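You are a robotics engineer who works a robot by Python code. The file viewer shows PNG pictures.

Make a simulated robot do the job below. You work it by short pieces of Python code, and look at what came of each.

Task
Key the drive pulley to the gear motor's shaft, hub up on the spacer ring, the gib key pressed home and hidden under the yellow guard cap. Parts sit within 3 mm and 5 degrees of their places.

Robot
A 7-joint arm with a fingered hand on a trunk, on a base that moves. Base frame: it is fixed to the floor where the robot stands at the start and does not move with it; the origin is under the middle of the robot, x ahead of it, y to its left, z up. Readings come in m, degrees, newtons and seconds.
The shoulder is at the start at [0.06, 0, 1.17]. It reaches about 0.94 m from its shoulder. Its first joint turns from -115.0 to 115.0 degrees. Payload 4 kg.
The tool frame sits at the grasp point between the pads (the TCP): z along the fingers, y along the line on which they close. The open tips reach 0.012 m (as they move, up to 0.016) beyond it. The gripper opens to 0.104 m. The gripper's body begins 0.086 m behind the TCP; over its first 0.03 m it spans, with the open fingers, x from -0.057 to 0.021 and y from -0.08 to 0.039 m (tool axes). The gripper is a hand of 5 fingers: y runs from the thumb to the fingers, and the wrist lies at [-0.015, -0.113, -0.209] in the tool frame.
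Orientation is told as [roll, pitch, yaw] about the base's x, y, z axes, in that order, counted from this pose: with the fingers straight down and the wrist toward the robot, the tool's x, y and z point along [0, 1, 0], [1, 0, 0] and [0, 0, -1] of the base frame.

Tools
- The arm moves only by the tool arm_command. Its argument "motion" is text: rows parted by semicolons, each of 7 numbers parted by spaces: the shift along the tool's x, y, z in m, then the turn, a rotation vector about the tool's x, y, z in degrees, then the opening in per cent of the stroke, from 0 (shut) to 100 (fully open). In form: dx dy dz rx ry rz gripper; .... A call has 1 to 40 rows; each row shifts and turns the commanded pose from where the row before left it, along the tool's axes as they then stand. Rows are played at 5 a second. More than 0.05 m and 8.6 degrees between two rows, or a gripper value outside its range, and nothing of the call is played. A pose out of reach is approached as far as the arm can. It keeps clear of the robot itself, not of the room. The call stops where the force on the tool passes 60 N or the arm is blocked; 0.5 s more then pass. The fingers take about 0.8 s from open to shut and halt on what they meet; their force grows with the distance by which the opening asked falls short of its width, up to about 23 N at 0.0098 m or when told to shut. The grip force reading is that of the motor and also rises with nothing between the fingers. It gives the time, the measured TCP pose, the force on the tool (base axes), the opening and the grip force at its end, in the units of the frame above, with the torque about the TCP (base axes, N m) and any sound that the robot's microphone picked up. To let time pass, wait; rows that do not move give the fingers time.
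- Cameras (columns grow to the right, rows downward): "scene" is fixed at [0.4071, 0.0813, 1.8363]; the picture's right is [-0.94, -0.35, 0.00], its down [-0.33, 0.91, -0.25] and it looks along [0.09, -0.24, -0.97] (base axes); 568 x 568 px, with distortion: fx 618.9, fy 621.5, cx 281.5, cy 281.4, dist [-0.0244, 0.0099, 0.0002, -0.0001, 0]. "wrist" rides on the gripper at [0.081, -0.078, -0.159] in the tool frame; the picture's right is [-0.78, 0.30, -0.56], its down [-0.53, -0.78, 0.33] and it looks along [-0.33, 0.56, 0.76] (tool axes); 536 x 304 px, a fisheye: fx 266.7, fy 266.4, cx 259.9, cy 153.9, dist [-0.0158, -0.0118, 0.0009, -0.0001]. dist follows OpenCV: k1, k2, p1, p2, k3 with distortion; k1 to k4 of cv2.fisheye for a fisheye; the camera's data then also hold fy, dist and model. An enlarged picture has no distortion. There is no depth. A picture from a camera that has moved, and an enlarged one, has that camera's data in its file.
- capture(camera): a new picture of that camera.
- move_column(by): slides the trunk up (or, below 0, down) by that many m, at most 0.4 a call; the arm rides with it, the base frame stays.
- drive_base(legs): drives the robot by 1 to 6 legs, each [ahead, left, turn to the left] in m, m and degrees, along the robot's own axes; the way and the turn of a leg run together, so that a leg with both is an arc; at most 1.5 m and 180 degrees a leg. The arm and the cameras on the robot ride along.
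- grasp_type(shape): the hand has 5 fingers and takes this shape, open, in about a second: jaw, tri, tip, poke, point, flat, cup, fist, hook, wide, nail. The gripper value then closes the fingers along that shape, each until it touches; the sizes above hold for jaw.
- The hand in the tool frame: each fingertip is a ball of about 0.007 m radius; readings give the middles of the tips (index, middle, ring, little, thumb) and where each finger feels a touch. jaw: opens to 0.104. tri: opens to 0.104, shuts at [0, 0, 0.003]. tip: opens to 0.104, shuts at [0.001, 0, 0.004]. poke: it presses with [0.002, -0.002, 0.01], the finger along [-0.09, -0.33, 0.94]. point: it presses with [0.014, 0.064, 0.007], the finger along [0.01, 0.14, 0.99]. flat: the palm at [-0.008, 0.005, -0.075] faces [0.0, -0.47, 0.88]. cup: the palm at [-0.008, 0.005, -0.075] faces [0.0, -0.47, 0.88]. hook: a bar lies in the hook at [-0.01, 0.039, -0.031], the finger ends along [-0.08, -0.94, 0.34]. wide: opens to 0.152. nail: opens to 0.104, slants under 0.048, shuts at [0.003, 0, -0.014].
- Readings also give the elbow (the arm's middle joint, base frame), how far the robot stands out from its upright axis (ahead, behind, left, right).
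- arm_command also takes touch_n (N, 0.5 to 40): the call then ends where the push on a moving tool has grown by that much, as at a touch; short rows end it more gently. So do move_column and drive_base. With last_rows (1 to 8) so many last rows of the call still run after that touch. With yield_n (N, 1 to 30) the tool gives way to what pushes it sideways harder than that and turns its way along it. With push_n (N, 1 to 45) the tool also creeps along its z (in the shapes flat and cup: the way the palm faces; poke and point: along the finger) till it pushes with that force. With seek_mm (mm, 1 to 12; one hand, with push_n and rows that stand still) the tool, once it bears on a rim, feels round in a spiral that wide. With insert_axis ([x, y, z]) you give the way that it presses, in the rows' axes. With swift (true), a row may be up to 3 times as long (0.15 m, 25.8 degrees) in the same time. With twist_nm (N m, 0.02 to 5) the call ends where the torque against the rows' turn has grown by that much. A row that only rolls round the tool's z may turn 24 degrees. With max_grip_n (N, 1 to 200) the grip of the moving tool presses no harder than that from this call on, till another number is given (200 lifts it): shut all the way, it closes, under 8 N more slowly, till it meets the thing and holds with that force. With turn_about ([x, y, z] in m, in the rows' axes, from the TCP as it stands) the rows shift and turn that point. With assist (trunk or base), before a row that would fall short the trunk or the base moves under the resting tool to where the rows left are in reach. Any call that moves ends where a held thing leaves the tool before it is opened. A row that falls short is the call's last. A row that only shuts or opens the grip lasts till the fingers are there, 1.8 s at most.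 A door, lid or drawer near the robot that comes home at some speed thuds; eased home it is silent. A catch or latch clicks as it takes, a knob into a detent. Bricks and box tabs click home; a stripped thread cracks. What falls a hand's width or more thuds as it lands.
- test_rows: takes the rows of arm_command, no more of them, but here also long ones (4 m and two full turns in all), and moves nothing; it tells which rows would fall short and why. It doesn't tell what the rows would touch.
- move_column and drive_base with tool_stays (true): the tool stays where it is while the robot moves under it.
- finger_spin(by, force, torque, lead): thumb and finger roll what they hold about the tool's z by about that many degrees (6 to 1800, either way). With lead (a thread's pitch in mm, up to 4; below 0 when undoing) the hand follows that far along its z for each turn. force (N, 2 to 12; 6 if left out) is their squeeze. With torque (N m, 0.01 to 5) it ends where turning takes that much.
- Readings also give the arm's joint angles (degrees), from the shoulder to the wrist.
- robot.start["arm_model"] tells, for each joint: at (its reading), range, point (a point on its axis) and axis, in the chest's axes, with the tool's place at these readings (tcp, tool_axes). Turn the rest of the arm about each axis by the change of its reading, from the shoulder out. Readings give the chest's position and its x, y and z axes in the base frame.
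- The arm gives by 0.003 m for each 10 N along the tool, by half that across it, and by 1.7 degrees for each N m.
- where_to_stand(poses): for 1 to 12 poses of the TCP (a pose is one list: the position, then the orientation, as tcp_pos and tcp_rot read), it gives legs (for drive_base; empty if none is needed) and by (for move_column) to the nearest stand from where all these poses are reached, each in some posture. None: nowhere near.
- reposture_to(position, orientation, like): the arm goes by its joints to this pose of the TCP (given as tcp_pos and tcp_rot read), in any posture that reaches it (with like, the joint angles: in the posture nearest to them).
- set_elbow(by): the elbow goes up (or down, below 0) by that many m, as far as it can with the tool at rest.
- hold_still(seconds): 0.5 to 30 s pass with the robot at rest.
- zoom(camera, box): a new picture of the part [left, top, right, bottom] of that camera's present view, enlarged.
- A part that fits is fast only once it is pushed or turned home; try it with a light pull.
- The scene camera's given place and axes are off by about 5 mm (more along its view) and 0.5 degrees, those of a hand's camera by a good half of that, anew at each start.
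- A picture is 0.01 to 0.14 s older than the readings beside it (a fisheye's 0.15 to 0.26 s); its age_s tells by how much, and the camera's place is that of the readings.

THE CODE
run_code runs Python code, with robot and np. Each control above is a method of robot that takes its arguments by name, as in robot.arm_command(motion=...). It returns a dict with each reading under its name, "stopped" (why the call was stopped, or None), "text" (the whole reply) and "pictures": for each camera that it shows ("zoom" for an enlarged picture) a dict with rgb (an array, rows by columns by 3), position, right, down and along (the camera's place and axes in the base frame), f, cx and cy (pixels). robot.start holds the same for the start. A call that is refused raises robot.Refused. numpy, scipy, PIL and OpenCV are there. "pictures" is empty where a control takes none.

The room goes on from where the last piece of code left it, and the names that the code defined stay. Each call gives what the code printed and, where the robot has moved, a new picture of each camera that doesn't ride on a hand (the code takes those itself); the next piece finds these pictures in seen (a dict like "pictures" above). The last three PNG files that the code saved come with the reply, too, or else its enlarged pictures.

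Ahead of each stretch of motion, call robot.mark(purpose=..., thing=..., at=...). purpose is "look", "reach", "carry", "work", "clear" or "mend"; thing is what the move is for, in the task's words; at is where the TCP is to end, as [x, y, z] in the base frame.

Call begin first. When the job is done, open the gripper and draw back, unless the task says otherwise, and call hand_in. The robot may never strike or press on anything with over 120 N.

Request:
begin()

```text
The code runs in /workdir/runs/start0.
time_s: 0.0
tcp_pos: [0.3769, -0.299, 1.2169]
tcp_rot: [0.0, 0.0, -0.1]
ft_force: [0.3, -0.8, 0.2]
ft_torque: [0.01, -0.02, -0.01]
finger_gap: 0.1035
grip_force: 0.2
shape: jaw
fingertips: [[0.0058, 0.0577, 0.0036], [-0.0104, 0.0588, 0.0041], [-0.0274, 0.0596, 0.0002], [-0.0434, 0.0579, -0.019], [-0.0002, -0.059, 0.0014]]
joint angles: [51.5, 5.8, -6.2, 99.4, 37.2, 58.8, -72.8]
elbow: [0.0821, -0.0275, 1.5197]
trunk travel left (down, up): [-0.75, 0.24]
robot x, y, heading: [0.0001, -0.0005, -0.1]
stands out: [0.452, 0.276, 0.276, 0.366]
chest position: [0.0007, 0.0009, 1.1692]
chest axes: [[1.0, 0.0, -0.0006], [0.0, 1.0, 0.0001], [0.0006, -0.0001, 1.0]]
at 0 s; pictures: scene
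```

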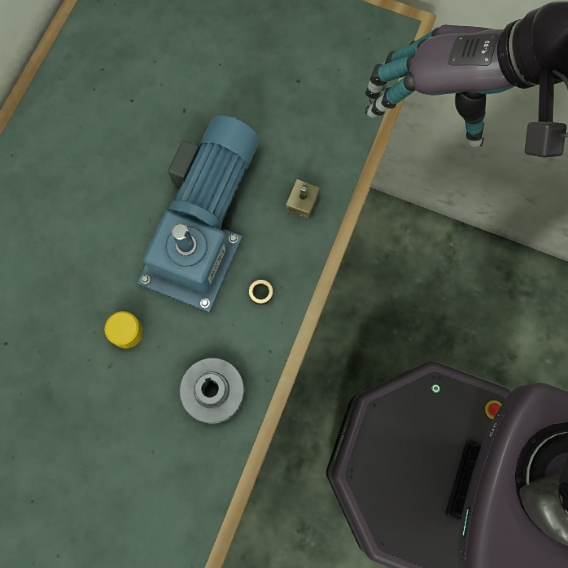

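```python
import numpy as np, cv2
from PIL import Image
print(robot.start.keys())
print(robot.start['text'])
print(robot.start['arm_model'])
for k,v in robot.start['pictures'].items():
    print(k,{a:b for a,b in v.items() if a!='rgb'})
Z={}
for name,box in dict(motor=[130,190,250,310],key=[268,163,338,233],pulley=[165,343,260,438]).items():
    r=robot.zoom(camera='scene',box=box)
    p=r['pictures']['zoom']; Z[name]=p
    print(name,p['rgb'].shape,{a:b for a,b in p.items() if a!='rgb'})
    Image.fromarray(p['rgb']).save(name+'.png')
```

```text
dict_keys(['stopped', 'text', 'time_s', 'tcp_pos', 'tcp_rot', 'ft_force', 'ft_torque', 'finger_gap', 'grip_force', 'shape', 'fingertips', 'joint angles', 'elbow', 'trunk travel left (down, up)', 'robot x, y, heading', 'stands out', 'chest position', 'chest axes', 'pictures', 'arm_model'])
time_s: 0.0
tcp_pos: [0.3769, -0.299, 1.2169]
tcp_rot: [0.0, 0.0, -0.1]
ft_force: [0.3, -0.8, 0.2]
ft_torque: [0.01, -0.02, -0.01]
finger_gap: 0.1035
grip_force: 0.2
shape: jaw
fingertips: [[0.0058, 0.0577, 0.0036], [-0.0104, 0.0588, 0.0041], [-0.0274, 0.0596, 0.0002], [-0.0434, 0.0579, -0.019], [-0.0002, -0.059, 0.0014]]
joint angles: [51.5, 5.8, -6.2, 99.4, 37.2, 58.8, -72.8]
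elbow: [0.0821, -0.0275, 1.5197]
trunk travel left (down, up): [-0.75, 0.24]
robot x, y, heading: [0.0001, -0.0005, -0.1]
stands out: [0.452, 0.276, 0.276, 0.366]
chest position: [0.0007, 0.0009, 1.1692]
chest axes: [[1.0, 0.0, -0.0006], [0.0, 1.0, 0.0001], [0.0006, -0.0001, 1.0]]
{'at': [51.45, 5.75, -6.21, 99.44, 37.19, 58.77, -72.76], 'range': [[-112.0, 112.0], [-18.0, 155.0], [-147.0, 147.0], [2.0, 152.0], [-164.0, 164.0], [-115.0, 115.0], [-172.0, 172.0]], 'point': [[0.0594, 0.0001, -0.0999], [0.0593, 0.0002, 0.0001], [0.0658, -0.0081, 0.1046], [0.081, -0.0272, 0.3484], [0.1386, -0.1187, 0.3192], [0.2611, -0.3131, 0.257], [0.3032, -0.3131, 0.2011]], 'axis': [[0.0006, -0.0001, -1.0], [0.7821, 0.6232, 0.0004], [0.0619, -0.0782, 0.995], [0.8445, 0.5354, -0.0104], [0.5146, -0.8167, -0.2611], [0.7624, 0.2965, 0.5752], [0.6023, -0.0001, -0.7983]], 'slides': [False, False, False, False, False, False, False], 'tcp': [0.3747, -0.2981, 0.0479], 'tool_axes': [[0.0, 1.0, -0.0002], [1.0, 0.0, 0.0006], [0.0006, -0.0002, -1.0]]}
scene {'position': array([0.4071, 0.0813, 1.8363]), 'right': array([-0.9383, -0.3459,  0.    ]), 'down': array([-0.3346,  0.9076, -0.2534]), 'along': array([ 0.0877, -0.2378, -0.9674]), 'f': 618.9, 'cx': 281.5, 'cy': 281.4, 'fy': 621.5, 'dist': array([-0.0244,  0.0099,  0.0002, -0.0001,  0.    ]), 'model': 'radial', 'age_s': 0.045}
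wrist {'position': array([ 0.298 , -0.2169,  1.3775]), 'right': array([ 0.2953, -0.7769,  0.556 ]), 'down': array([-0.7778, -0.5334, -0.3325]), 'along': array([ 0.5549, -0.3342, -0.7619]), 'f': 266.7, 'cx': 259.9, 'cy': 153.9, 'fy': 266.4, 'dist': array([-0.0158, -0.0118,  0.0009, -0.0001]), 'model': 'fisheye', 'age_s': 0.179}
motor (568, 568, 3) {'position': array([0.4071, 0.0813, 1.8363]), 'right': array([-0.9383, -0.3459,  0.    ]), 'down': array([-0.3346,  0.9076, -0.2534]), 'along': array([ 0.0877, -0.2378, -0.9674]), 'f': 2924.2, 'cx': 716.9, 'cy': 432.0, 'age_s': 0.045}
key (568, 568, 3) {'position': array([0.4071, 0.0813, 1.8363]), 'right': array([-0.9383, -0.3459,  0.    ]), 'down': array([-0.3346,  0.9076, -0.2534]), 'along': array([ 0.0877, -0.2378, -0.9674]), 'f': 5015.3, 'cx': 109.5, 'cy': 957.6, 'age_s': 0.045}
pulley (568, 568, 3) {'position': array([0.4071, 0.0813, 1.8363]), 'right': array([-0.9383, -0.3459,  0.    ]), 'down': array([-0.3346,  0.9076, -0.2534]), 'along': array([ 0.0877, -0.2378, -0.9674]), 'f': 3689.7, 'cx': 696.2, 'cy': -365.0, 'age_s': 0.045}
at 0 s; pictures: motor.png, key.png, pulley.png
```

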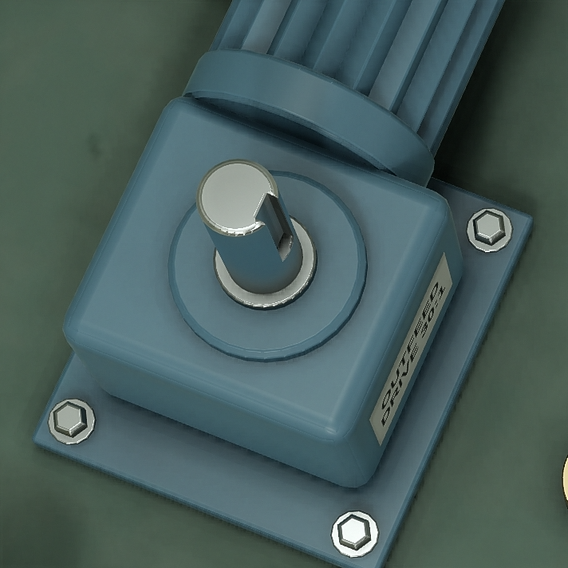

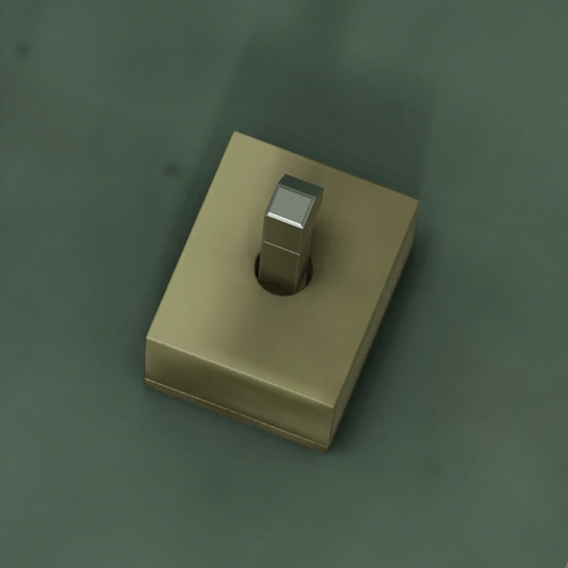

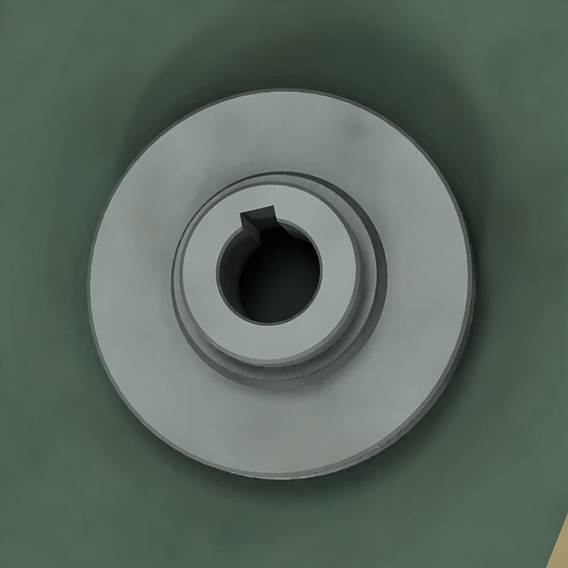

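```python
for name,box in dict(ring=[231,262,291,322],cap=[93,299,153,359]).items():
    r=robot.zoom(camera='scene',box=box)
    p=r['pictures']['zoom']; Z[name]=p
    print(name,p['rgb'].shape,{a:b for a,b in p.items() if a!='rgb'})
    Image.fromarray(p['rgb']).save(name+'.png')
w=robot.capture(camera='wrist')['pictures']['wrist']
W0=w
Image.fromarray(w['rgb']).resize((1072,608),Image.LANCZOS).save('w.png')
```

```text
ring (568, 568, 3) {'position': array([0.4071, 0.0813, 1.8363]), 'right': array([-0.9383, -0.3459,  0.    ]), 'down': array([-0.3346,  0.9076, -0.2534]), 'along': array([ 0.0877, -0.2378, -0.9674]), 'f': 5852.4, 'cx': 477.8, 'cy': 184.1, 'age_s': 0.045}
cap (568, 568, 3) {'position': array([0.4071, 0.0813, 1.8363]), 'right': array([-0.9383, -0.3459,  0.    ]), 'down': array([-0.3346,  0.9076, -0.2534]), 'along': array([ 0.0877, -0.2378, -0.9674]), 'f': 5828.6, 'cx': 1779.1, 'cy': -163.2, 'age_s': 0.045}
at 0 s; pictures: ring.png, cap.png, w.png
```

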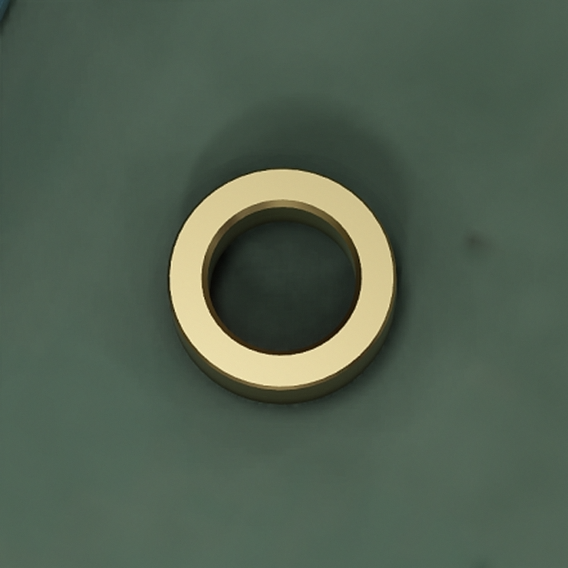

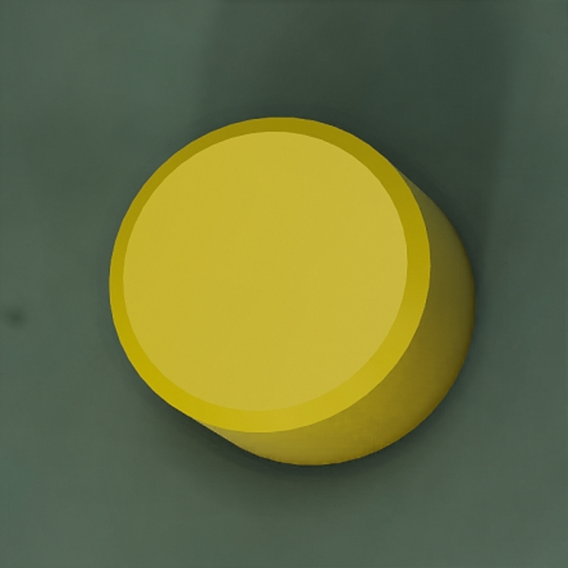

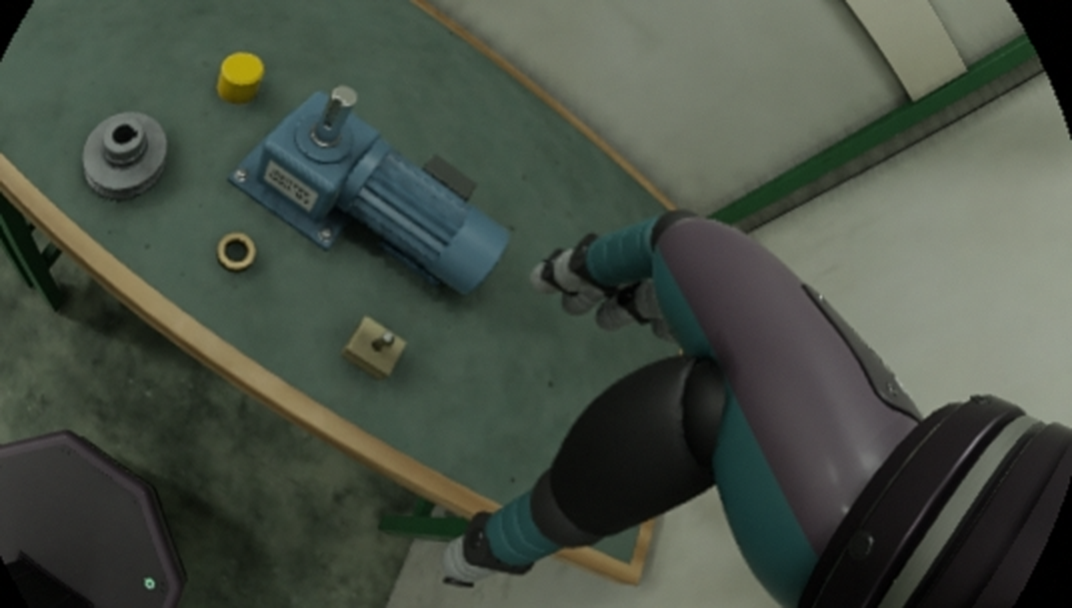

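```python
WZ={}
for name,box in dict(motor=[110,30,200,120],key=[163,148,213,198],pulley=[32,47,92,107]).items():
    r=robot.zoom(camera='wrist',box=box)
    p=r['pictures']['zoom']; WZ[name]=p
    print(name,p['rgb'].shape,{a:b for a,b in p.items() if a!='rgb'})
    Image.fromarray(p['rgb']).save('w'+name+'.png')
```

```text
motor (536, 536, 3) {'position': array([ 0.298 , -0.2169,  1.3775]), 'right': array([ 0.2953, -0.7769,  0.556 ]), 'down': array([-0.7778, -0.5334, -0.3325]), 'along': array([ 0.5549, -0.3342, -0.7619]), 'f': 1136.8, 'cx': 797.2, 'cy': 671.7, 'age_s': 0.179}
key (536, 536, 3) {'position': array([ 0.298 , -0.2169,  1.3775]), 'right': array([ 0.2953, -0.7769,  0.556 ]), 'down': array([-0.7778, -0.5334, -0.3325]), 'along': array([ 0.5549, -0.3342, -0.7619]), 'f': 1999.5, 'cx': 830.9, 'cy': 115.5, 'age_s': 0.179}
pulley (536, 536, 3) {'position': array([ 0.298 , -0.2169,  1.3775]), 'right': array([ 0.2953, -0.7769,  0.556 ]), 'down': array([-0.7778, -0.5334, -0.3325]), 'along': array([ 0.5549, -0.3342, -0.7619]), 'f': 944.2, 'cx': 1241.2, 'cy': 657.9, 'age_s': 0.179}
at 0 s; pictures: wmotor.png, wkey.png, wpulley.png
```

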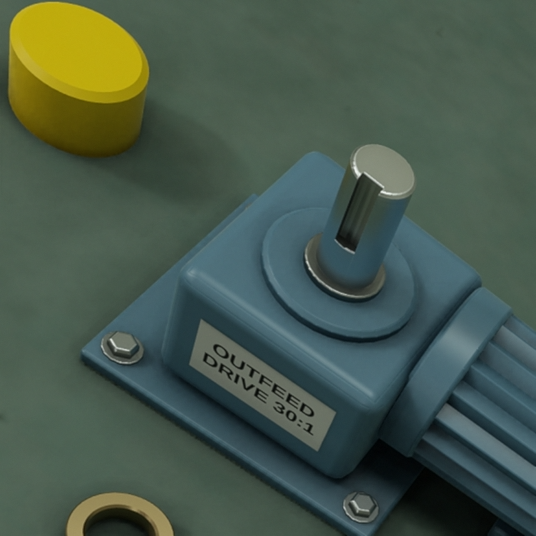

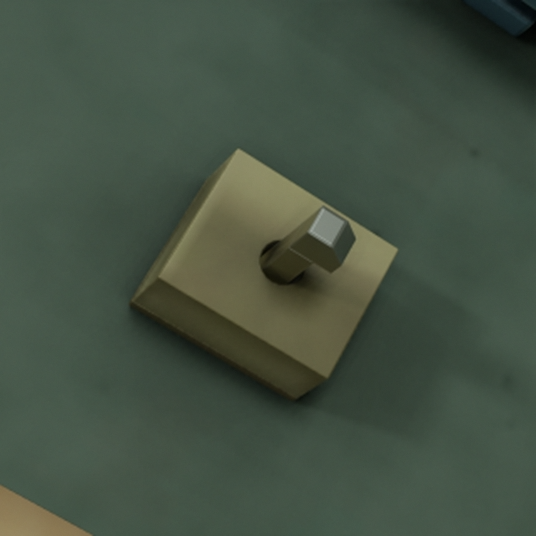

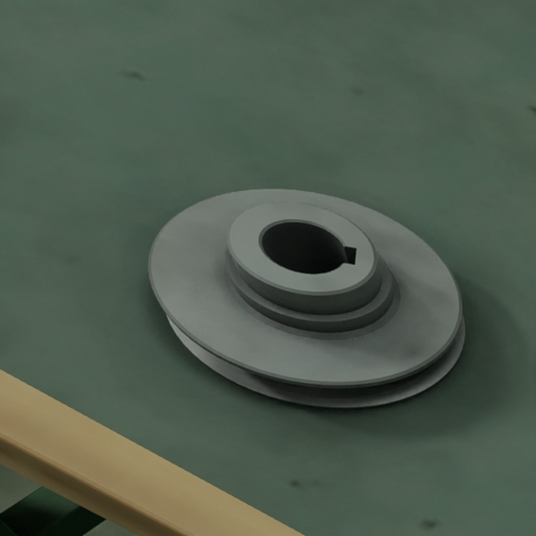

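```python
def ray(p,u,v):
    if 'dist' in p and p.get('model') is not None:
        K=np.array([[p['f'],0,p['cx']],[0,p['fy'],p['cy']],[0,0,1]])
        pt=np.array([[[u,v]]],float)
        if p['model']=='fisheye': x,y=cv2.fisheye.undistortPoints(pt,K,np.array(p['dist']))[0,0]
        else: x,y=cv2.undistortPoints(pt,K,np.array(p['dist']))[0,0]
    else:
        x=(u-p['cx'])/p['f']; y=(v-p['cy'])/p['f']
    d=p['along']+x*p['right']+y*p['down']
    return np.array(p['position']),d/np.linalg.norm(d)
def tri(*obs):
    A=np.zeros((3,3));b=np.zeros(3);R=[]
    for p,u,v in obs:
        o,d=ray(p,u,v);M=np.eye(3)-np.outer(d,d);A+=M;b+=M@o;R.append((o,d))
    X=np.linalg.solve(A,b)
    return X,[np.round((X-o)-((X-o)@d)*d,4) for o,d in R]
def onz(p,u,v,z):
    o,d=ray(p,u,v);return o+d*(z-o[2])/d[2]
def proj(p,X):
    X=np.array(X)-p['position'];z=X@p['along']
    return np.array([p['cx']+p['f']*(X@p['right'])/z,p['cy']+p['f']*(X@p['down'])/z]).T
np.set_printoptions(precision=4,suppress=True)
for n,a,b in [('shaft top',(Z['motor'],237,197),(WZ['motor'],382,170)),
 ('collar',(Z['motor'],266,261),(WZ['motor'],345,264)),
 ('boltA',(Z['motor'],354,531),(WZ['motor'],121,343)),
 ('boltB',(Z['motor'],489,224),(WZ['motor'],361,503)),
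 ('keytop',(Z['key'],291,205),(WZ['key'],327,226)),
 ('blk1',(Z['key'],235,131),(WZ['key'],398,249)),
 ('blk2',(Z['key'],419,202),(WZ['key'],328,377)),
 ('blk3',(Z['key'],333,407),(WZ['key'],159,278)),
 ('blk4',(Z['key'],147,338),(WZ['key'],238,149)),
 ('blk3b',(Z['key'],328,451),(WZ['key'],131,303)),
 ('pul top',(Z['pulley'],269,272),(WZ['pulley'],302,246)),
 ('pul kw',(Z['pulley'],240,213),(WZ['pulley'],356,248)),
 ('pul kw2',(Z['pulley'],274,205),(WZ['pulley'],355,264)),
 ('pul rim',(Z['pulley'],280,283),(WZ['pulley'],305,285)),
 ('cap top',(Z['cap'],265,271),(WZ['motor'],78,47)),
 ('ring top',(Z['ring'],282,277),(W0,118,125.5)),
 ]:
    print(n,*tri(a,b))
```

```text
shaft top [ 0.6376 -0.1368  1.0253] [array([ 0.0004, -0.0005,  0.0003]), array([-0.0004,  0.0005, -0.0003])]
collar [ 0.6382 -0.1368  0.9659] [array([ 0.0008, -0.001 ,  0.0004]), array([-0.0008,  0.001 , -0.0004])]
boltA [ 0.5945 -0.0783  0.8882] [array([ 0.0001, -0.0001,  0.    ]), array([-0.0001,  0.0001, -0.    ])]
boltB [ 0.5916 -0.1939  0.8889] [array([ 0.0003, -0.0003,  0.0001]), array([-0.0003,  0.0003, -0.0001])]
keytop [ 0.5093 -0.297   0.9305] [array([ 0.0008, -0.0013,  0.0006]), array([-0.0008,  0.0013, -0.0006])]
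blk1 [ 0.529  -0.3218  0.8988] [array([ 0.0009, -0.0016,  0.0008]), array([-0.0009,  0.0016, -0.0008])]
blk2 [ 0.4894 -0.3212  0.8964] [array([ 0.0011, -0.0017,  0.0008]), array([-0.0011,  0.0017, -0.0008])]
blk3 [ 0.4908 -0.2733  0.8955] [array([ 0.0009, -0.0011,  0.0005]), array([-0.0009,  0.0011, -0.0005])]
blk4 [ 0.5304 -0.2735  0.8981] [array([ 0.0009, -0.0013,  0.0006]), array([-0.0009,  0.0013, -0.0006])]
blk3b [ 0.4908 -0.2732  0.8713] [array([ 0.001 , -0.0012,  0.0005]), array([-0.001 ,  0.0012, -0.0005])]
pul top [0.5321 0.0443 0.922 ] [array([-0.0003,  0.0002, -0.    ]), array([ 0.0003, -0.0002,  0.    ])]
pul kw [0.5444 0.0334 0.9219] [array([-0.0001,  0.    , -0.    ]), array([ 0.0001, -0.    ,  0.    ])]
pul kw2 [0.5373 0.0286 0.9223] [array([ 0., -0.,  0.]), array([-0.,  0., -0.])]
pul rim [0.5309 0.0455 0.8968] [array([-0.0013,  0.0008, -0.0002]), array([ 0.0013, -0.0008,  0.0002])]
cap top [0.6931 0.0065 0.9155] [array([-0.0002,  0.0002, -0.0001]), array([ 0.0002, -0.0002,  0.0001])]
ring top [ 0.5189 -0.1267  0.8836] [array([ 0.0003, -0.0002,  0.0001]), array([-0.0003,  0.0002, -0.0001])]
at 0 s; pictures: none, as the robot has not moved
```

```python
def zm(cam,box,fn=None,scale=1):
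    p=robot.zoom(camera=cam,box=box)['pictures']['zoom']
    if fn:
        im=Image.fromarray(p['rgb'])
        if scale!=1: im=im.resize((int(im.width*scale),int(im.height*scale)),Image.BICUBIC)
        im.save(fn)
    return p
Z['shaft']=zm('scene',[164,218,204,258],'a.png',2)
WZ['shaft']=zm('wrist',[150,39,186,75],'b.png',2)
WZ['key2']=zm('wrist',[181,160,203,182],'c.png',2)
for p in (Z['shaft'],WZ['shaft'],WZ['key2']): print(p['f'],p['cx'],p['cy'])
```

```text
8766.7 1665.8 896.9
1999.5 1035.2 1077.8
1999.5 791.3 135.6
at 0 s; pictures: a.png, b.png, c.png
```

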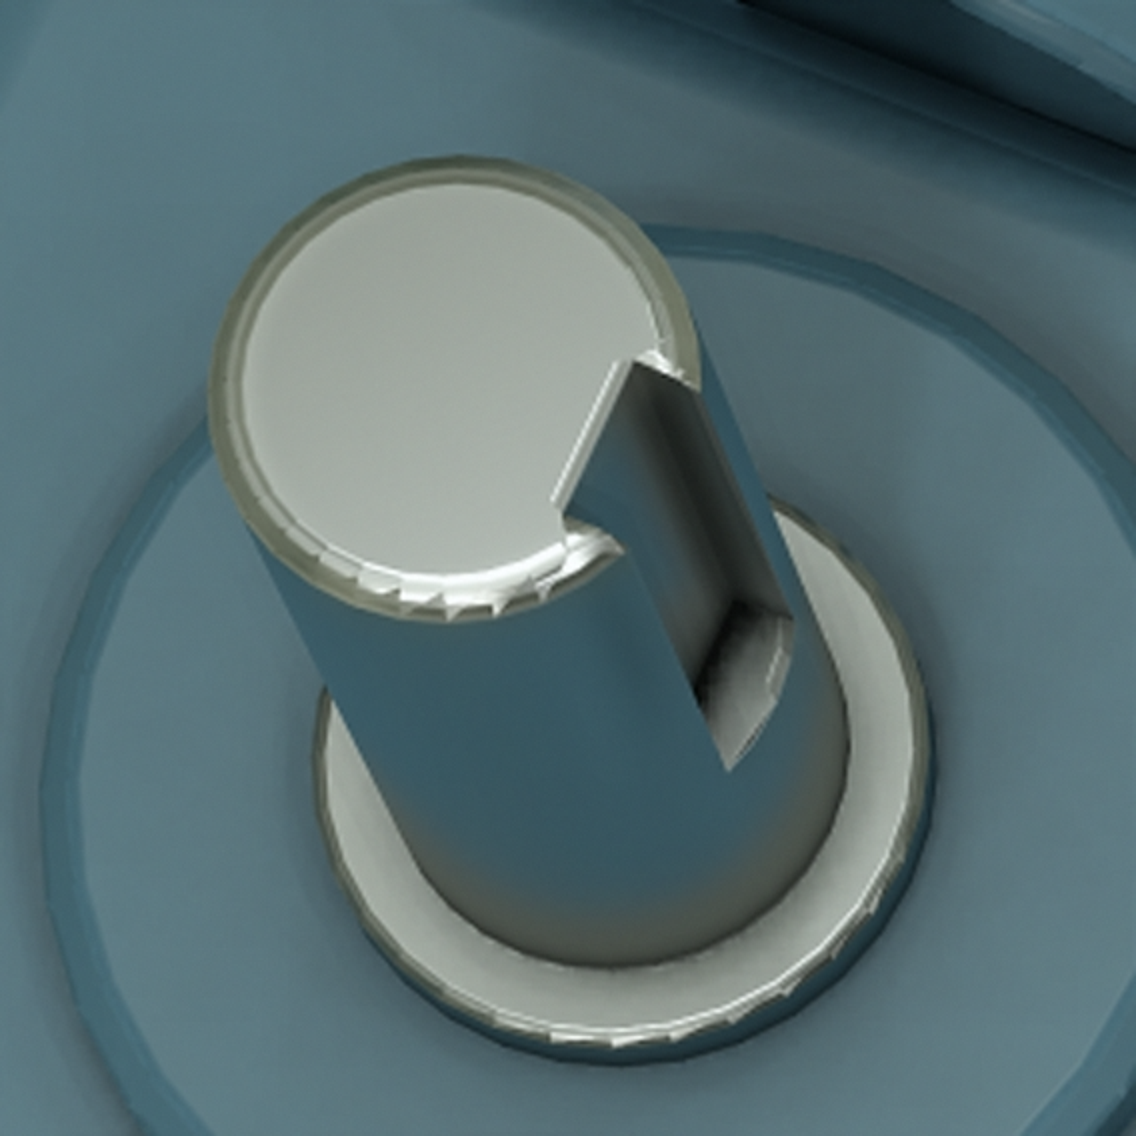

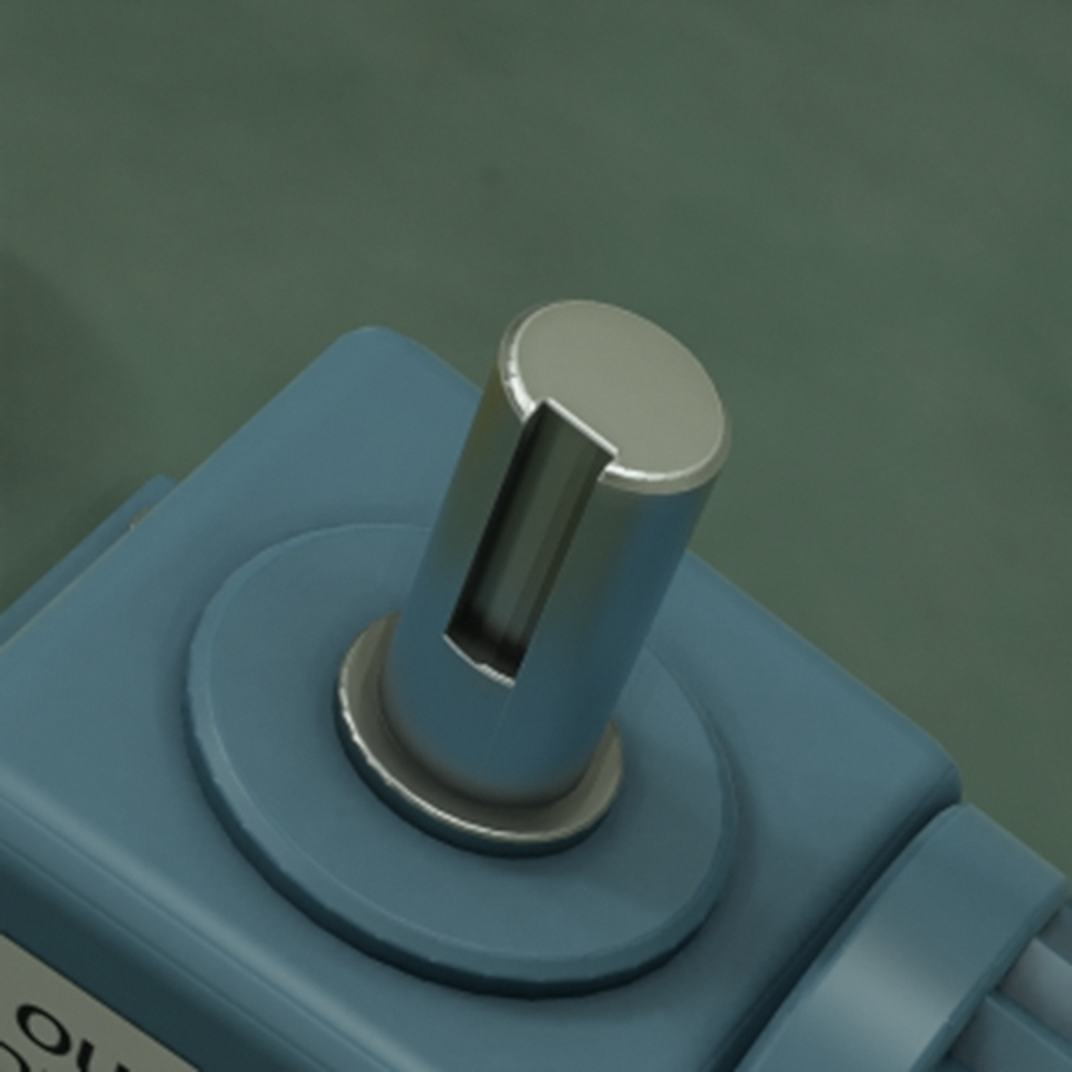

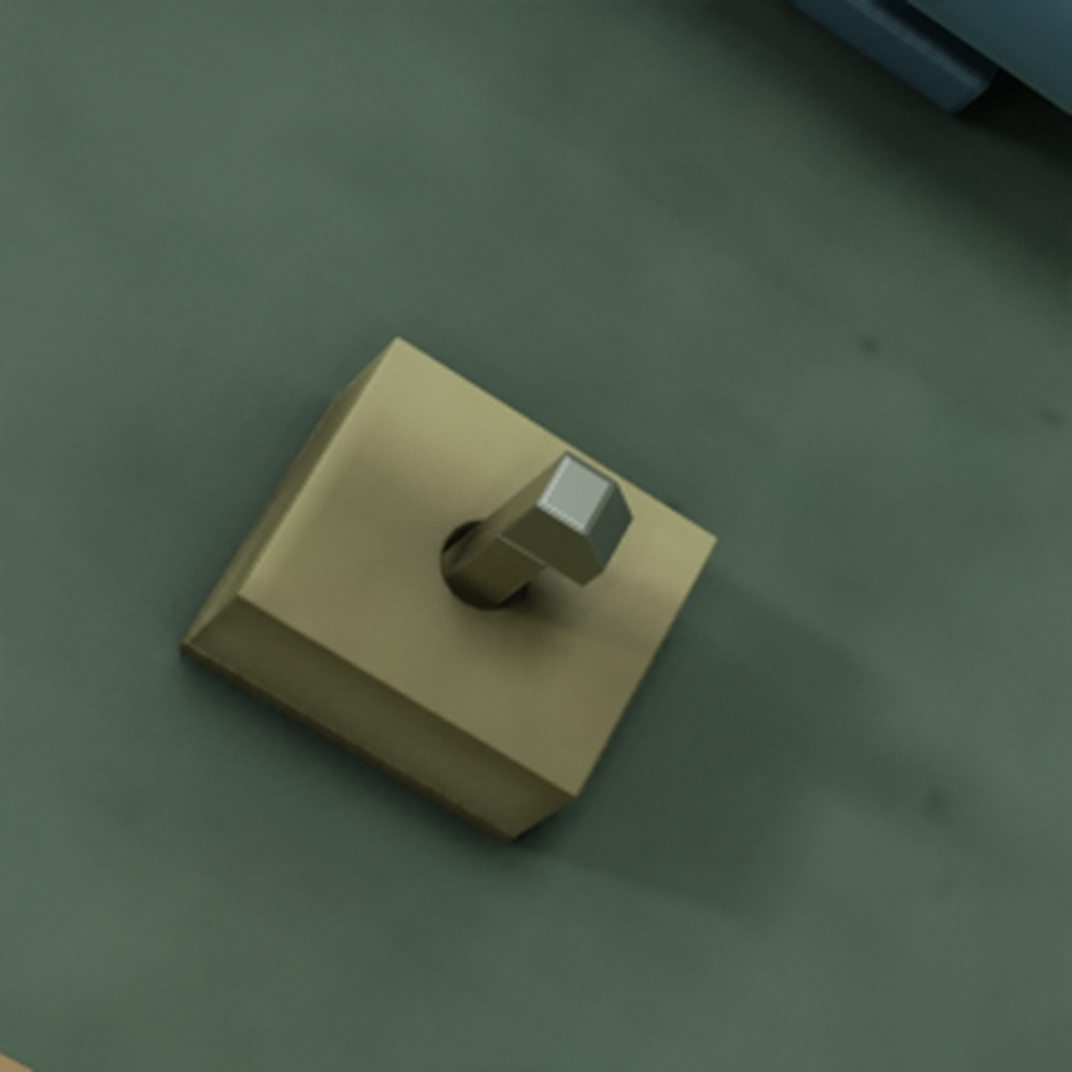

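```python
S=Z['shaft'];WS=WZ['shaft']
def h(u,v): return (u-0.5)/2,(v-0.5)/2
def circ(p,pts,z):
    P=np.array([onz(p,u,v,z)[:2] for u,v in pts])
    A=np.c_[2*P,np.ones(len(P))];s=np.linalg.lstsq(A,(P**2).sum(1),rcond=None)[0]
    r=np.sqrt(s[2]+s[0]**2+s[1]**2)
    return s[:2],r,np.abs(np.linalg.norm(P-s[:2],axis=1)-r).max()
print('shaft outer',circ(S,[h(*q) for q in [(210,400),(460,155),(700,370),(450,622),(280,225),(630,215),(275,555),(580,585)]],1.0238))
print('shaft top',circ(S,[h(*q) for q in [(243,380),(460,184),(658,335),(440,574),(305,240),(600,235),(300,520)]],1.0253))
print('collar',circ(S,[h(*q) for q in [(312,770),(930,740),(620,1048),(400,965),(850,940),(860,560)]],0.965))
print('shaft base',circ(S,[h(*q) for q in [(850,750),(620,968),(440,895),(780,895)]],0.9659))
a=onz(S,*h(632,362),1.0248);b=onz(S,*h(563,510),1.0248);print(a,b,np.linalg.norm(a-b),np.degrees(np.arctan2(*(b-a)[1::-1])))
a=onz(S,*h(698,392),1.0238);b=onz(S,*h(624,552),1.0238);print(a,b,np.linalg.norm(a-b),np.degrees(np.arctan2(*(b-a)[1::-1])))
print('kw bottom',tri((S,*h(729,770)),(WS,*h(445,635))),tri((S,*h(793,620)),(WS,*h(514,684))))
print('kw top in',tri((S,*h(563,510)),(WS,*h(546,402))),tri((S,*h(632,362)),(WS,*h(614,456))))
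a=onz(WS,*h(546,402),1.0248);b=onz(WS,*h(614,456),1.0248);print(a,b,np.linalg.norm(a-b),np.degrees(np.arctan2(*(a-b)[1::-1])))
Z['key2']=zm('scene',[289,177,319,207],'a.png',2)
Z['hub']=zm('scene',[188,368,234,414],'b.png',2)
Z['ring2']=zm('scene',[244,275,278,309],'c.png',2)
for p in (Z['key2'],Z['hub'],Z['ring2']): print(p['f'],p['cx'],p['cy'])
```

```text
shaft outer (array([ 0.6375, -0.1365]), np.float64(0.012082208005811605), np.float64(0.0001480908924378077))
shaft top (array([ 0.6374, -0.1365]), np.float64(0.010166025109139974), np.float64(0.00015486484971501124))
collar (array([ 0.6383, -0.1367]), np.float64(0.016080761507989517), np.float64(6.013573643558895e-05))
shaft base (array([ 0.6384, -0.1368]), np.float64(0.01212402910116419), np.float64(8.738730411896045e-05))
[ 0.6296 -0.1404  1.0248] [ 0.6298 -0.1322  1.0248] 0.008219773319749088 88.31985629353849
[ 0.6262 -0.1404  1.0238] [ 0.6265 -0.1315  1.0238] 0.008880177110222275 88.43651920452258
kw bottom (array([ 0.6273, -0.1328,  0.9881]), [array([ 0.0006, -0.0008,  0.0004]), array([-0.0006,  0.0008, -0.0004])]) (array([ 0.6273, -0.1413,  0.9883]), [array([ 0.0006, -0.0008,  0.0004]), array([-0.0006,  0.0008, -0.0004])])
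kw top in (array([ 0.6303, -0.1329,  1.0254]), [array([ 0.0005, -0.0007,  0.0003]), array([-0.0005,  0.0007, -0.0003])]) (array([ 0.63  , -0.1411,  1.0253]), [array([ 0.0005, -0.0007,  0.0003]), array([-0.0005,  0.0007, -0.0003])])
[ 0.6317 -0.1334  1.0248] [ 0.6314 -0.1417  1.0248] 0.008250395416152424 87.66492477897296
9692.6 -69.0 1679.0
7620.5 1153.0 -1061.8
9692.6 604.9 118.6
at 0 s; pictures: a.png, b.png, c.png
```

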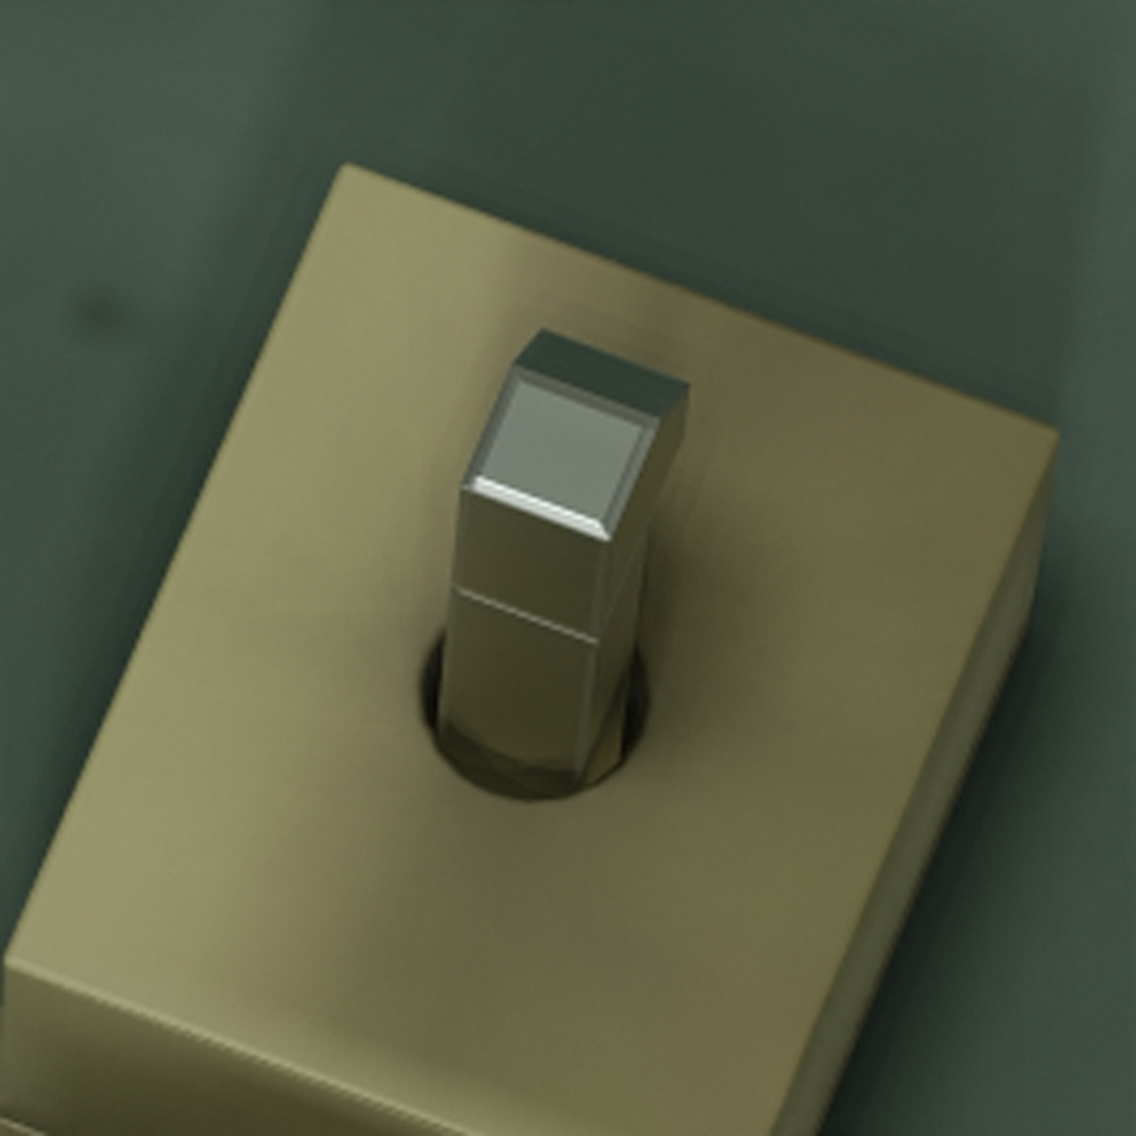

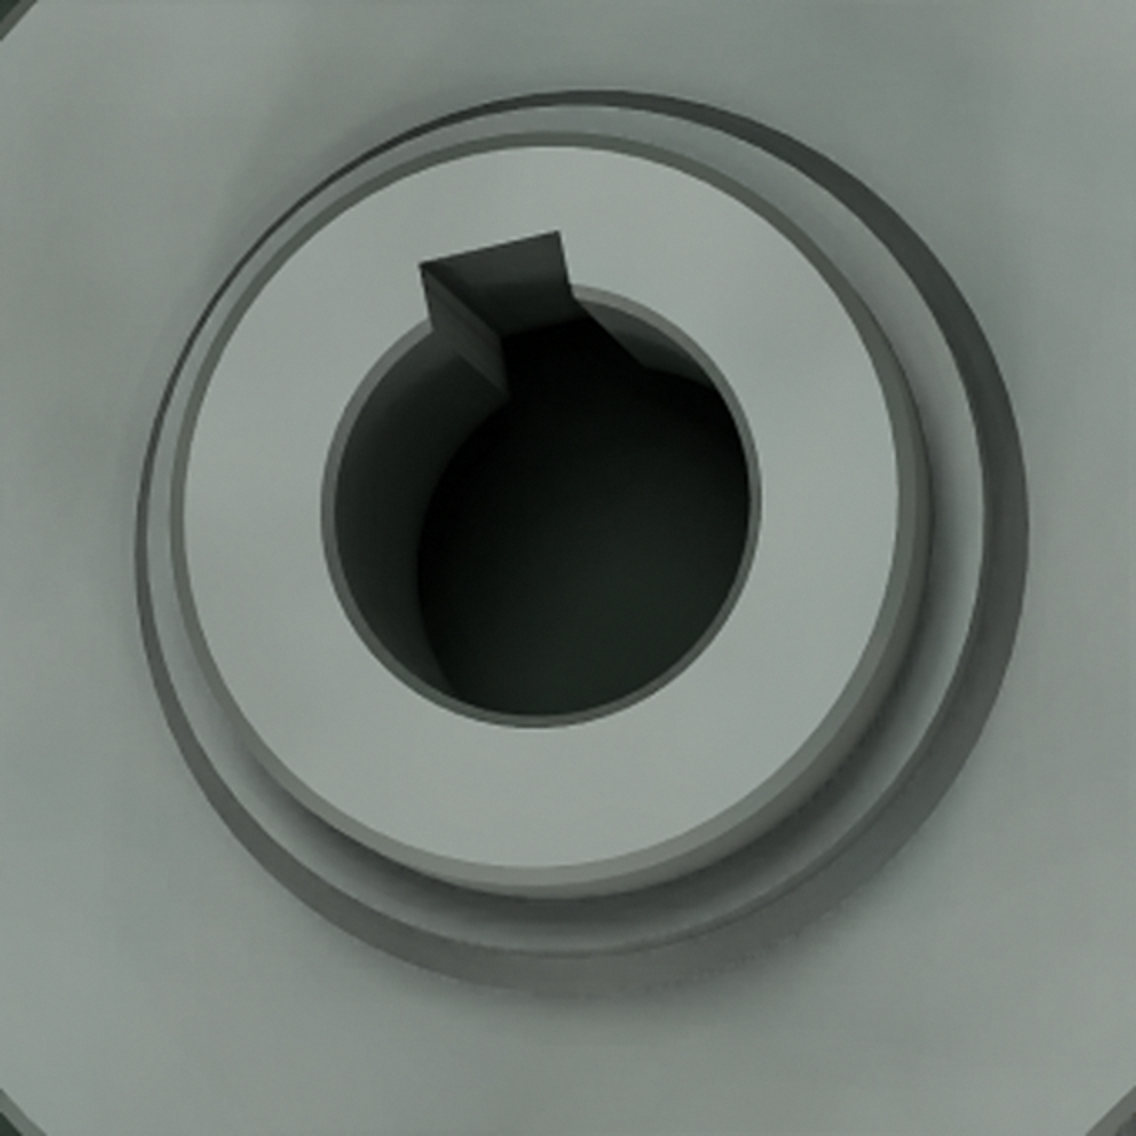

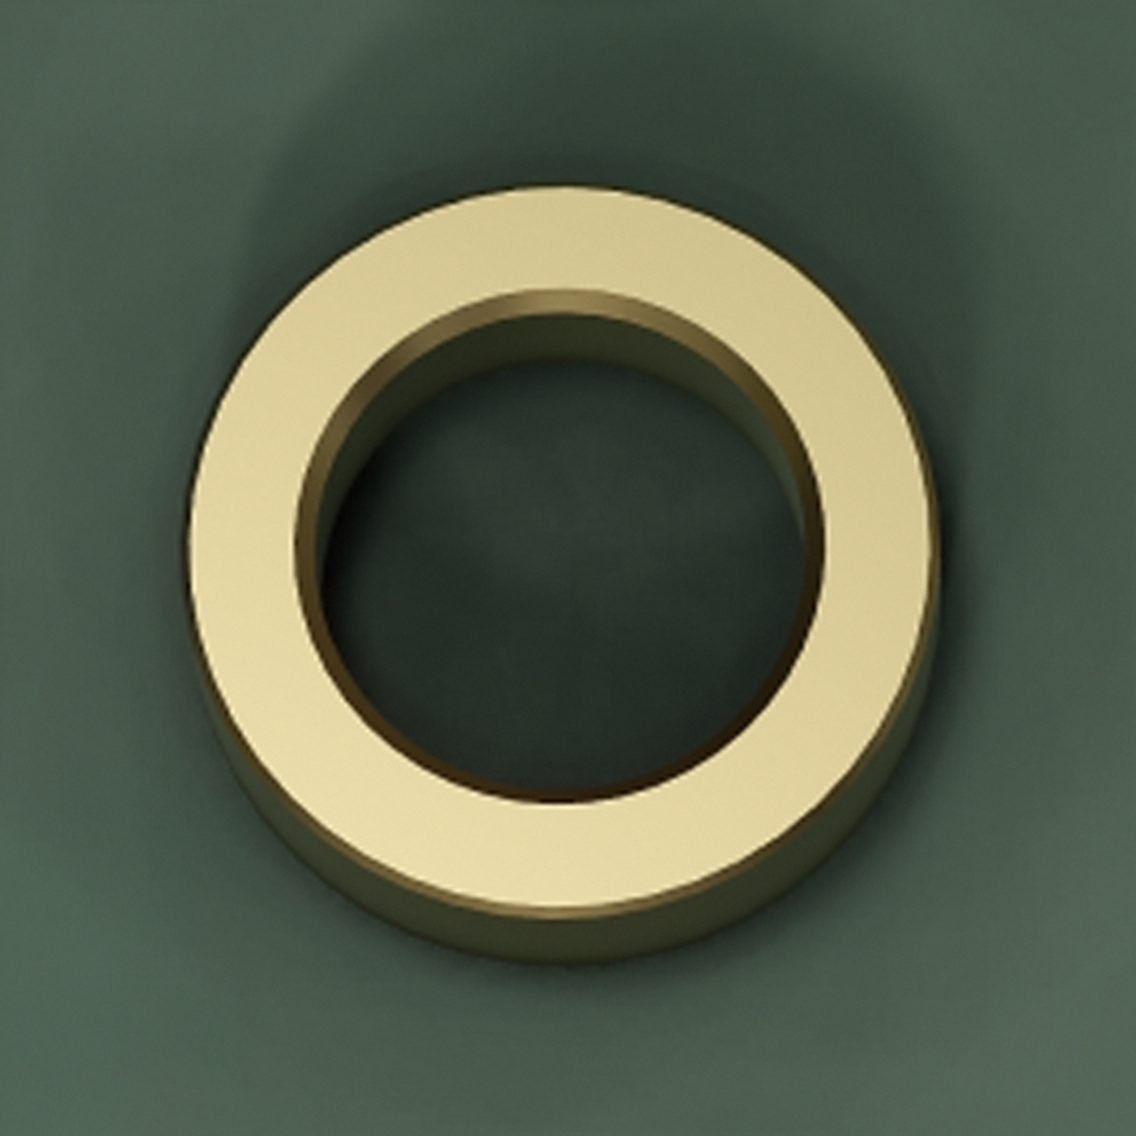

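```python
Hh=Z['hub'];Rg=Z['ring2'];K=Z['key2'];WK=WZ['key2']
print('hub top',circ(Hh,[h(*q) for q in [(184,520),(550,146),(898,500),(540,868)]],0.922))
print('hub outer',circ(Hh,[h(*q) for q in [(170,520),(550,132),(917,500),(545,886)]],0.921))
print('bore ch',circ(Hh,[h(*q) for q in [(321,510),(761,500),(535,728),(600,288)]],0.922))
print('bore',circ(Hh,[h(*q) for q in [(335,510),(750,500),(535,716),(600,303)]],0.921))
for z in (0.912,0.910,0.908,0.906): print('step',z,circ(Hh,[h(*q) for q in [(147,540),(590,105),(983,530),(570,953)]],z))
for z in (0.904,0.902,0.900,0.898): print('stepbase',z,circ(Hh,[h(*q) for q in [(135,545),(595,90),(1028,535),(585,995)]],z))
for z in (0.900,0.898,0.896): print('rim',z,circ(Z['pulley'],[(88,283),(283,89),(474,280),(278,478)],z))
for z in (0.872,0.876,0.880): print('bore bottom',z,onz(Hh,*h(503,337),z),onz(Hh,*h(420,263),0.922))
a=onz(Hh,*h(420,263),0.922);b=onz(Hh,*h(559,231),0.922);print(a,b,np.linalg.norm(a-b),np.degrees(np.arctan2(*(a-b)[1::-1])))
c=circ(Hh,[h(*q) for q in [(184,520),(550,146),(898,500),(540,868)]],0.922)[0]
m=(a+b)[:2]/2-c;print('kw dir',np.degrees(np.arctan2(m[1],m[0])),np.linalg.norm(m))
print('ring out',circ(Rg,[h(*q) for q in [(190,545),(562,187),(931,545),(560,906)]],0.882))
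print('ring in ch',circ(Rg,[h(*q) for q in [(294,545),(562,288),(825,545),(560,803)]],0.882))
print('ring in',circ(Rg,[h(*q) for q in [(316,545),(562,313),(806,548),(560,790)]],0.881))
for z in (0.873,0.872,0.871,0.870): print('ring bottom',z,onz(Rg,*h(565,966),z),onz(Rg,*h(560,918),0.8815))
for n,q in dict(t1=(463,487),t2=(610,540),t3=(657,420),t4=(516,366)).items(): print(n,onz(K,*h(*q),0.930))
print('nose',tri((K,*h(690,383)),(WK,*h(603,570))),tri((K,*h(543,330)),(WK,*h(633,517))))
print('line',tri((K,*h(598,641)),(WK,*h(502,538))))
print('top',tri((K,*h(610,540)),(WK,*h(537,504))),tri((K,*h(463,487)),(WK,*h(567,452))))
print('hole',circ(K,[h(*q) for q in [(419,690),(650,700),(533,800),(440,630)]],0.897))
```

```text
hub top (array([0.5325, 0.044 ]), np.float64(0.021179913911519722), np.float64(6.944208389082079e-06))
hub outer (array([0.5325, 0.044 ]), np.float64(0.022163055210867377), np.float64(1.1648431816484867e-05))
bore ch (array([0.5325, 0.044 ]), np.float64(0.013073503109294695), np.float64(2.8598383884774134e-05))
bore (array([0.5326, 0.044 ]), np.float64(0.012322053890514962), np.float64(2.383839931632825e-06))
step 0.912 (array([0.5321, 0.0443]), np.float64(0.0251044386235199), np.float64(4.7342251736155055e-05))
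step 0.91 (array([0.5323, 0.0442]), np.float64(0.025158759598572094), np.float64(4.744469088053052e-05))
step 0.908 (array([0.5326, 0.0441]), np.float64(0.025213080573639655), np.float64(4.754713003076588e-05))
step 0.906 (array([0.5329, 0.044 ]), np.float64(0.025267401548699765), np.float64(4.764956917883631e-05))
stepbase 0.904 (array([0.5319, 0.0443]), np.float64(0.02702198203866655), np.float64(3.134712787779617e-05))
stepbase 0.902 (array([0.5322, 0.0443]), np.float64(0.027079950465222536), np.float64(3.141437474914188e-05))
stepbase 0.9 (array([0.5325, 0.0442]), np.float64(0.027137918891779016), np.float64(3.148162161467974e-05))
stepbase 0.898 (array([0.5327, 0.0441]), np.float64(0.02719588731833667), np.float64(3.1548868490625936e-05))
rim 0.9 (array([0.5318, 0.0443]), np.float64(0.04830525958737075), np.float64(9.210134998725167e-05))
rim 0.898 (array([0.532 , 0.0442]), np.float64(0.0484084428824435), np.float64(9.229808468953077e-05))
rim 0.896 (array([0.5323, 0.0441]), np.float64(0.04851162617751307), np.float64(9.249481938897186e-05))
bore bottom 0.872 [0.5455 0.0331 0.872 ] [0.5446 0.0333 0.922 ]
bore bottom 0.876 [0.5449 0.0333 0.876 ] [0.5446 0.0333 0.922 ]
bore bottom 0.88 [0.5444 0.0335 0.88  ] [0.5446 0.0333 0.922 ]
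[0.5446 0.0333 0.922 ] [0.5375 0.0287 0.922 ] 0.008440343886438667 33.20234575884659
kw dir -56.73128964739227 0.015601267059206062
ring out (array([ 0.5189, -0.1268]), np.float64(0.018765359152373415), np.float64(1.0908159083167224e-05))
ring in ch (array([ 0.519 , -0.1268]), np.float64(0.013444354534530313), np.float64(1.0765428698556942e-05))
ring in (array([ 0.5189, -0.1267]), np.float64(0.012442503227145709), np.float64(1.0897413117817029e-05))
ring bottom 0.873 [ 0.512  -0.1082  0.873 ] [ 0.5122 -0.1088  0.8815]
ring bottom 0.872 [ 0.5121 -0.1084  0.872 ] [ 0.5122 -0.1088  0.8815]
ring bottom 0.871 [ 0.5122 -0.1086  0.871 ] [ 0.5122 -0.1088  0.8815]
ring bottom 0.87 [ 0.5123 -0.1088  0.87  ] [ 0.5122 -0.1088  0.8815]
t1 [ 0.5126 -0.292   0.93  ]
t2 [ 0.5047 -0.2918  0.93  ]
t3 [ 0.5046 -0.2987  0.93  ]
t4 [ 0.5123 -0.299   0.93  ]
nose (array([ 0.5054, -0.3055,  0.9239]), [array([ 0.0009, -0.0015,  0.0007]), array([-0.0009,  0.0015, -0.0007])]) (array([ 0.5133, -0.3056,  0.9243]), [array([ 0.0009, -0.0015,  0.0007]), array([-0.0009,  0.0015, -0.0007])])
line (array([ 0.5061, -0.2943,  0.9152]), [array([ 0.001 , -0.0015,  0.0007]), array([-0.001 ,  0.0015, -0.0007])])
top (array([ 0.5057, -0.2936,  0.9298]), [array([ 0.0009, -0.0014,  0.0007]), array([-0.0009,  0.0014, -0.0007])]) (array([ 0.5136, -0.2937,  0.9299]), [array([ 0.0009, -0.0014,  0.0007]), array([-0.0009,  0.0014, -0.0007])])
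hole (array([ 0.509, -0.296]), np.float64(0.006002669633453242), np.float64(7.039985571301137e-06))
at 0 s; pictures: none, as the robot has not moved
```

```python
from scipy.spatial.transform import Rotation as Rot, Slerp
from scipy.interpolate import PchipInterpolator, CubicSpline
R0=np.array([[0,1,0],[1,0,0],[0,0,-1]],float).T
def Rm(rpy): return Rot.from_euler('xyz',rpy,degrees=True).as_matrix()@R0
last=robot.start
def rows_from(poses,p0,Rp0):
    out=[];p,R=np.array(p0,float),Rp0
    for q,Q,g in poses:
        d=R.T@(np.array(q)-p); rv=Rot.from_matrix(R.T@Q).as_rotvec(degrees=True)
        out.append(' '.join('%.5f'%x for x in d)+' '+' '.join('%.3f'%x for x in rv)+' %.1f'%g)
        p,R=np.array(q,float),Q
    return '; '.join(out)
def cur(): return np.array(last['tcp_pos'],float),np.array(last['tcp_rot'],float)
def test(seq):
    p,r=cur()
    return robot.test_rows(motion=rows_from([(q,Rm([0,0,y]),100) for q,y in seq],p,Rm(r)))['text']
print(test([((0.519,-0.127,0.95),45),((0.519,-0.127,0.882),45),((0.519,-0.127,1.05),45),((0.638,-0.137,1.05),45),((0.638,-0.137,0.98),45),((0.638,-0.137,1.07),45),((0.532,0.044,1.0),62),((0.532,0.044,0.918),62)]))
print(test([((0.532,0.044,1.0),62),((0.532,0.044,0.918),62),((0.532,0.044,1.08),30),((0.638,-0.137,1.09),-63),((0.638,-0.137,1.02),-63),((0.638,-0.137,1.08),-63),((0.509,-0.296,1.0),0),((0.509,-0.296,0.925),0)]))
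print(test([((0.509,-0.296,0.925),0),((0.509,-0.296,1.05),0),((0.626,-0.137,1.09),-91),((0.626,-0.137,1.04),-91),((0.626,-0.137,1.09),-91),((0.693,0.006,1.0),-30),((0.693,0.006,0.9),-30),((0.693,0.006,1.1),-30),((0.638,-0.137,1.05),-30)]))
```

```text
every row is in reach
fingertips at the last pose, as now bent (base frame): [[0.552, 0.099, 0.916], [0.567, 0.092, 0.915], [0.582, 0.084, 0.919], [0.595, 0.075, 0.938], [0.502, -0.007, 0.917]]
every row is in reach
fingertips at the last pose, as now bent (base frame): [[0.566, -0.289, 0.923], [0.567, -0.306, 0.922], [0.567, -0.323, 0.926], [0.565, -0.338, 0.945], [0.449, -0.295, 0.924]]
every row is in reach
fingertips at the last pose, as now bent (base frame): [[0.69, -0.16, 1.048], [0.682, -0.175, 1.047], [0.673, -0.189, 1.051], [0.664, -0.201, 1.07], [0.585, -0.106, 1.049]]
at 0 s; pictures: scene
```

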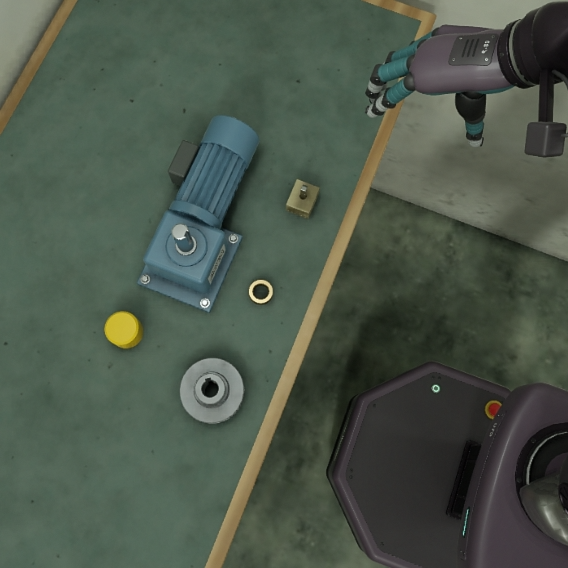

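```python
Z['hand']=zm('scene',[355,50,495,190],'a.png',2)
WZ['fing']=zm('wrist',[255,110,335,190],'b.png',2)
WZ['thumb']=zm('wrist',[205,244,265,304],'c.png',2)
WZ['ring']=zm('wrist',[98,105,138,145])
WZ['cap']=zm('wrist',[100,19,140,59])
WZ['hub']=zm('wrist',[42,50,82,90])
p,r=cur();R=Rm(r)
tips=np.array(last['fingertips'])@R.T+p
for fn,pic in (('a.png',Z['hand']),('b.png',WZ['fing']),('c.png',WZ['thumb'])):
    im=cv2.imread(fn)
    for t in tips:
        u=proj(pic,t)*2+0.5; rad=0.007*pic['f']*2/((t-pic['position'])@pic['along'])
        cv2.circle(im,(int(u[0]),int(u[1])),int(rad),(0,0,255),1)
    cv2.imwrite(fn,im)
```

```text
at 0 s; pictures: a.png, b.png, c.png
```

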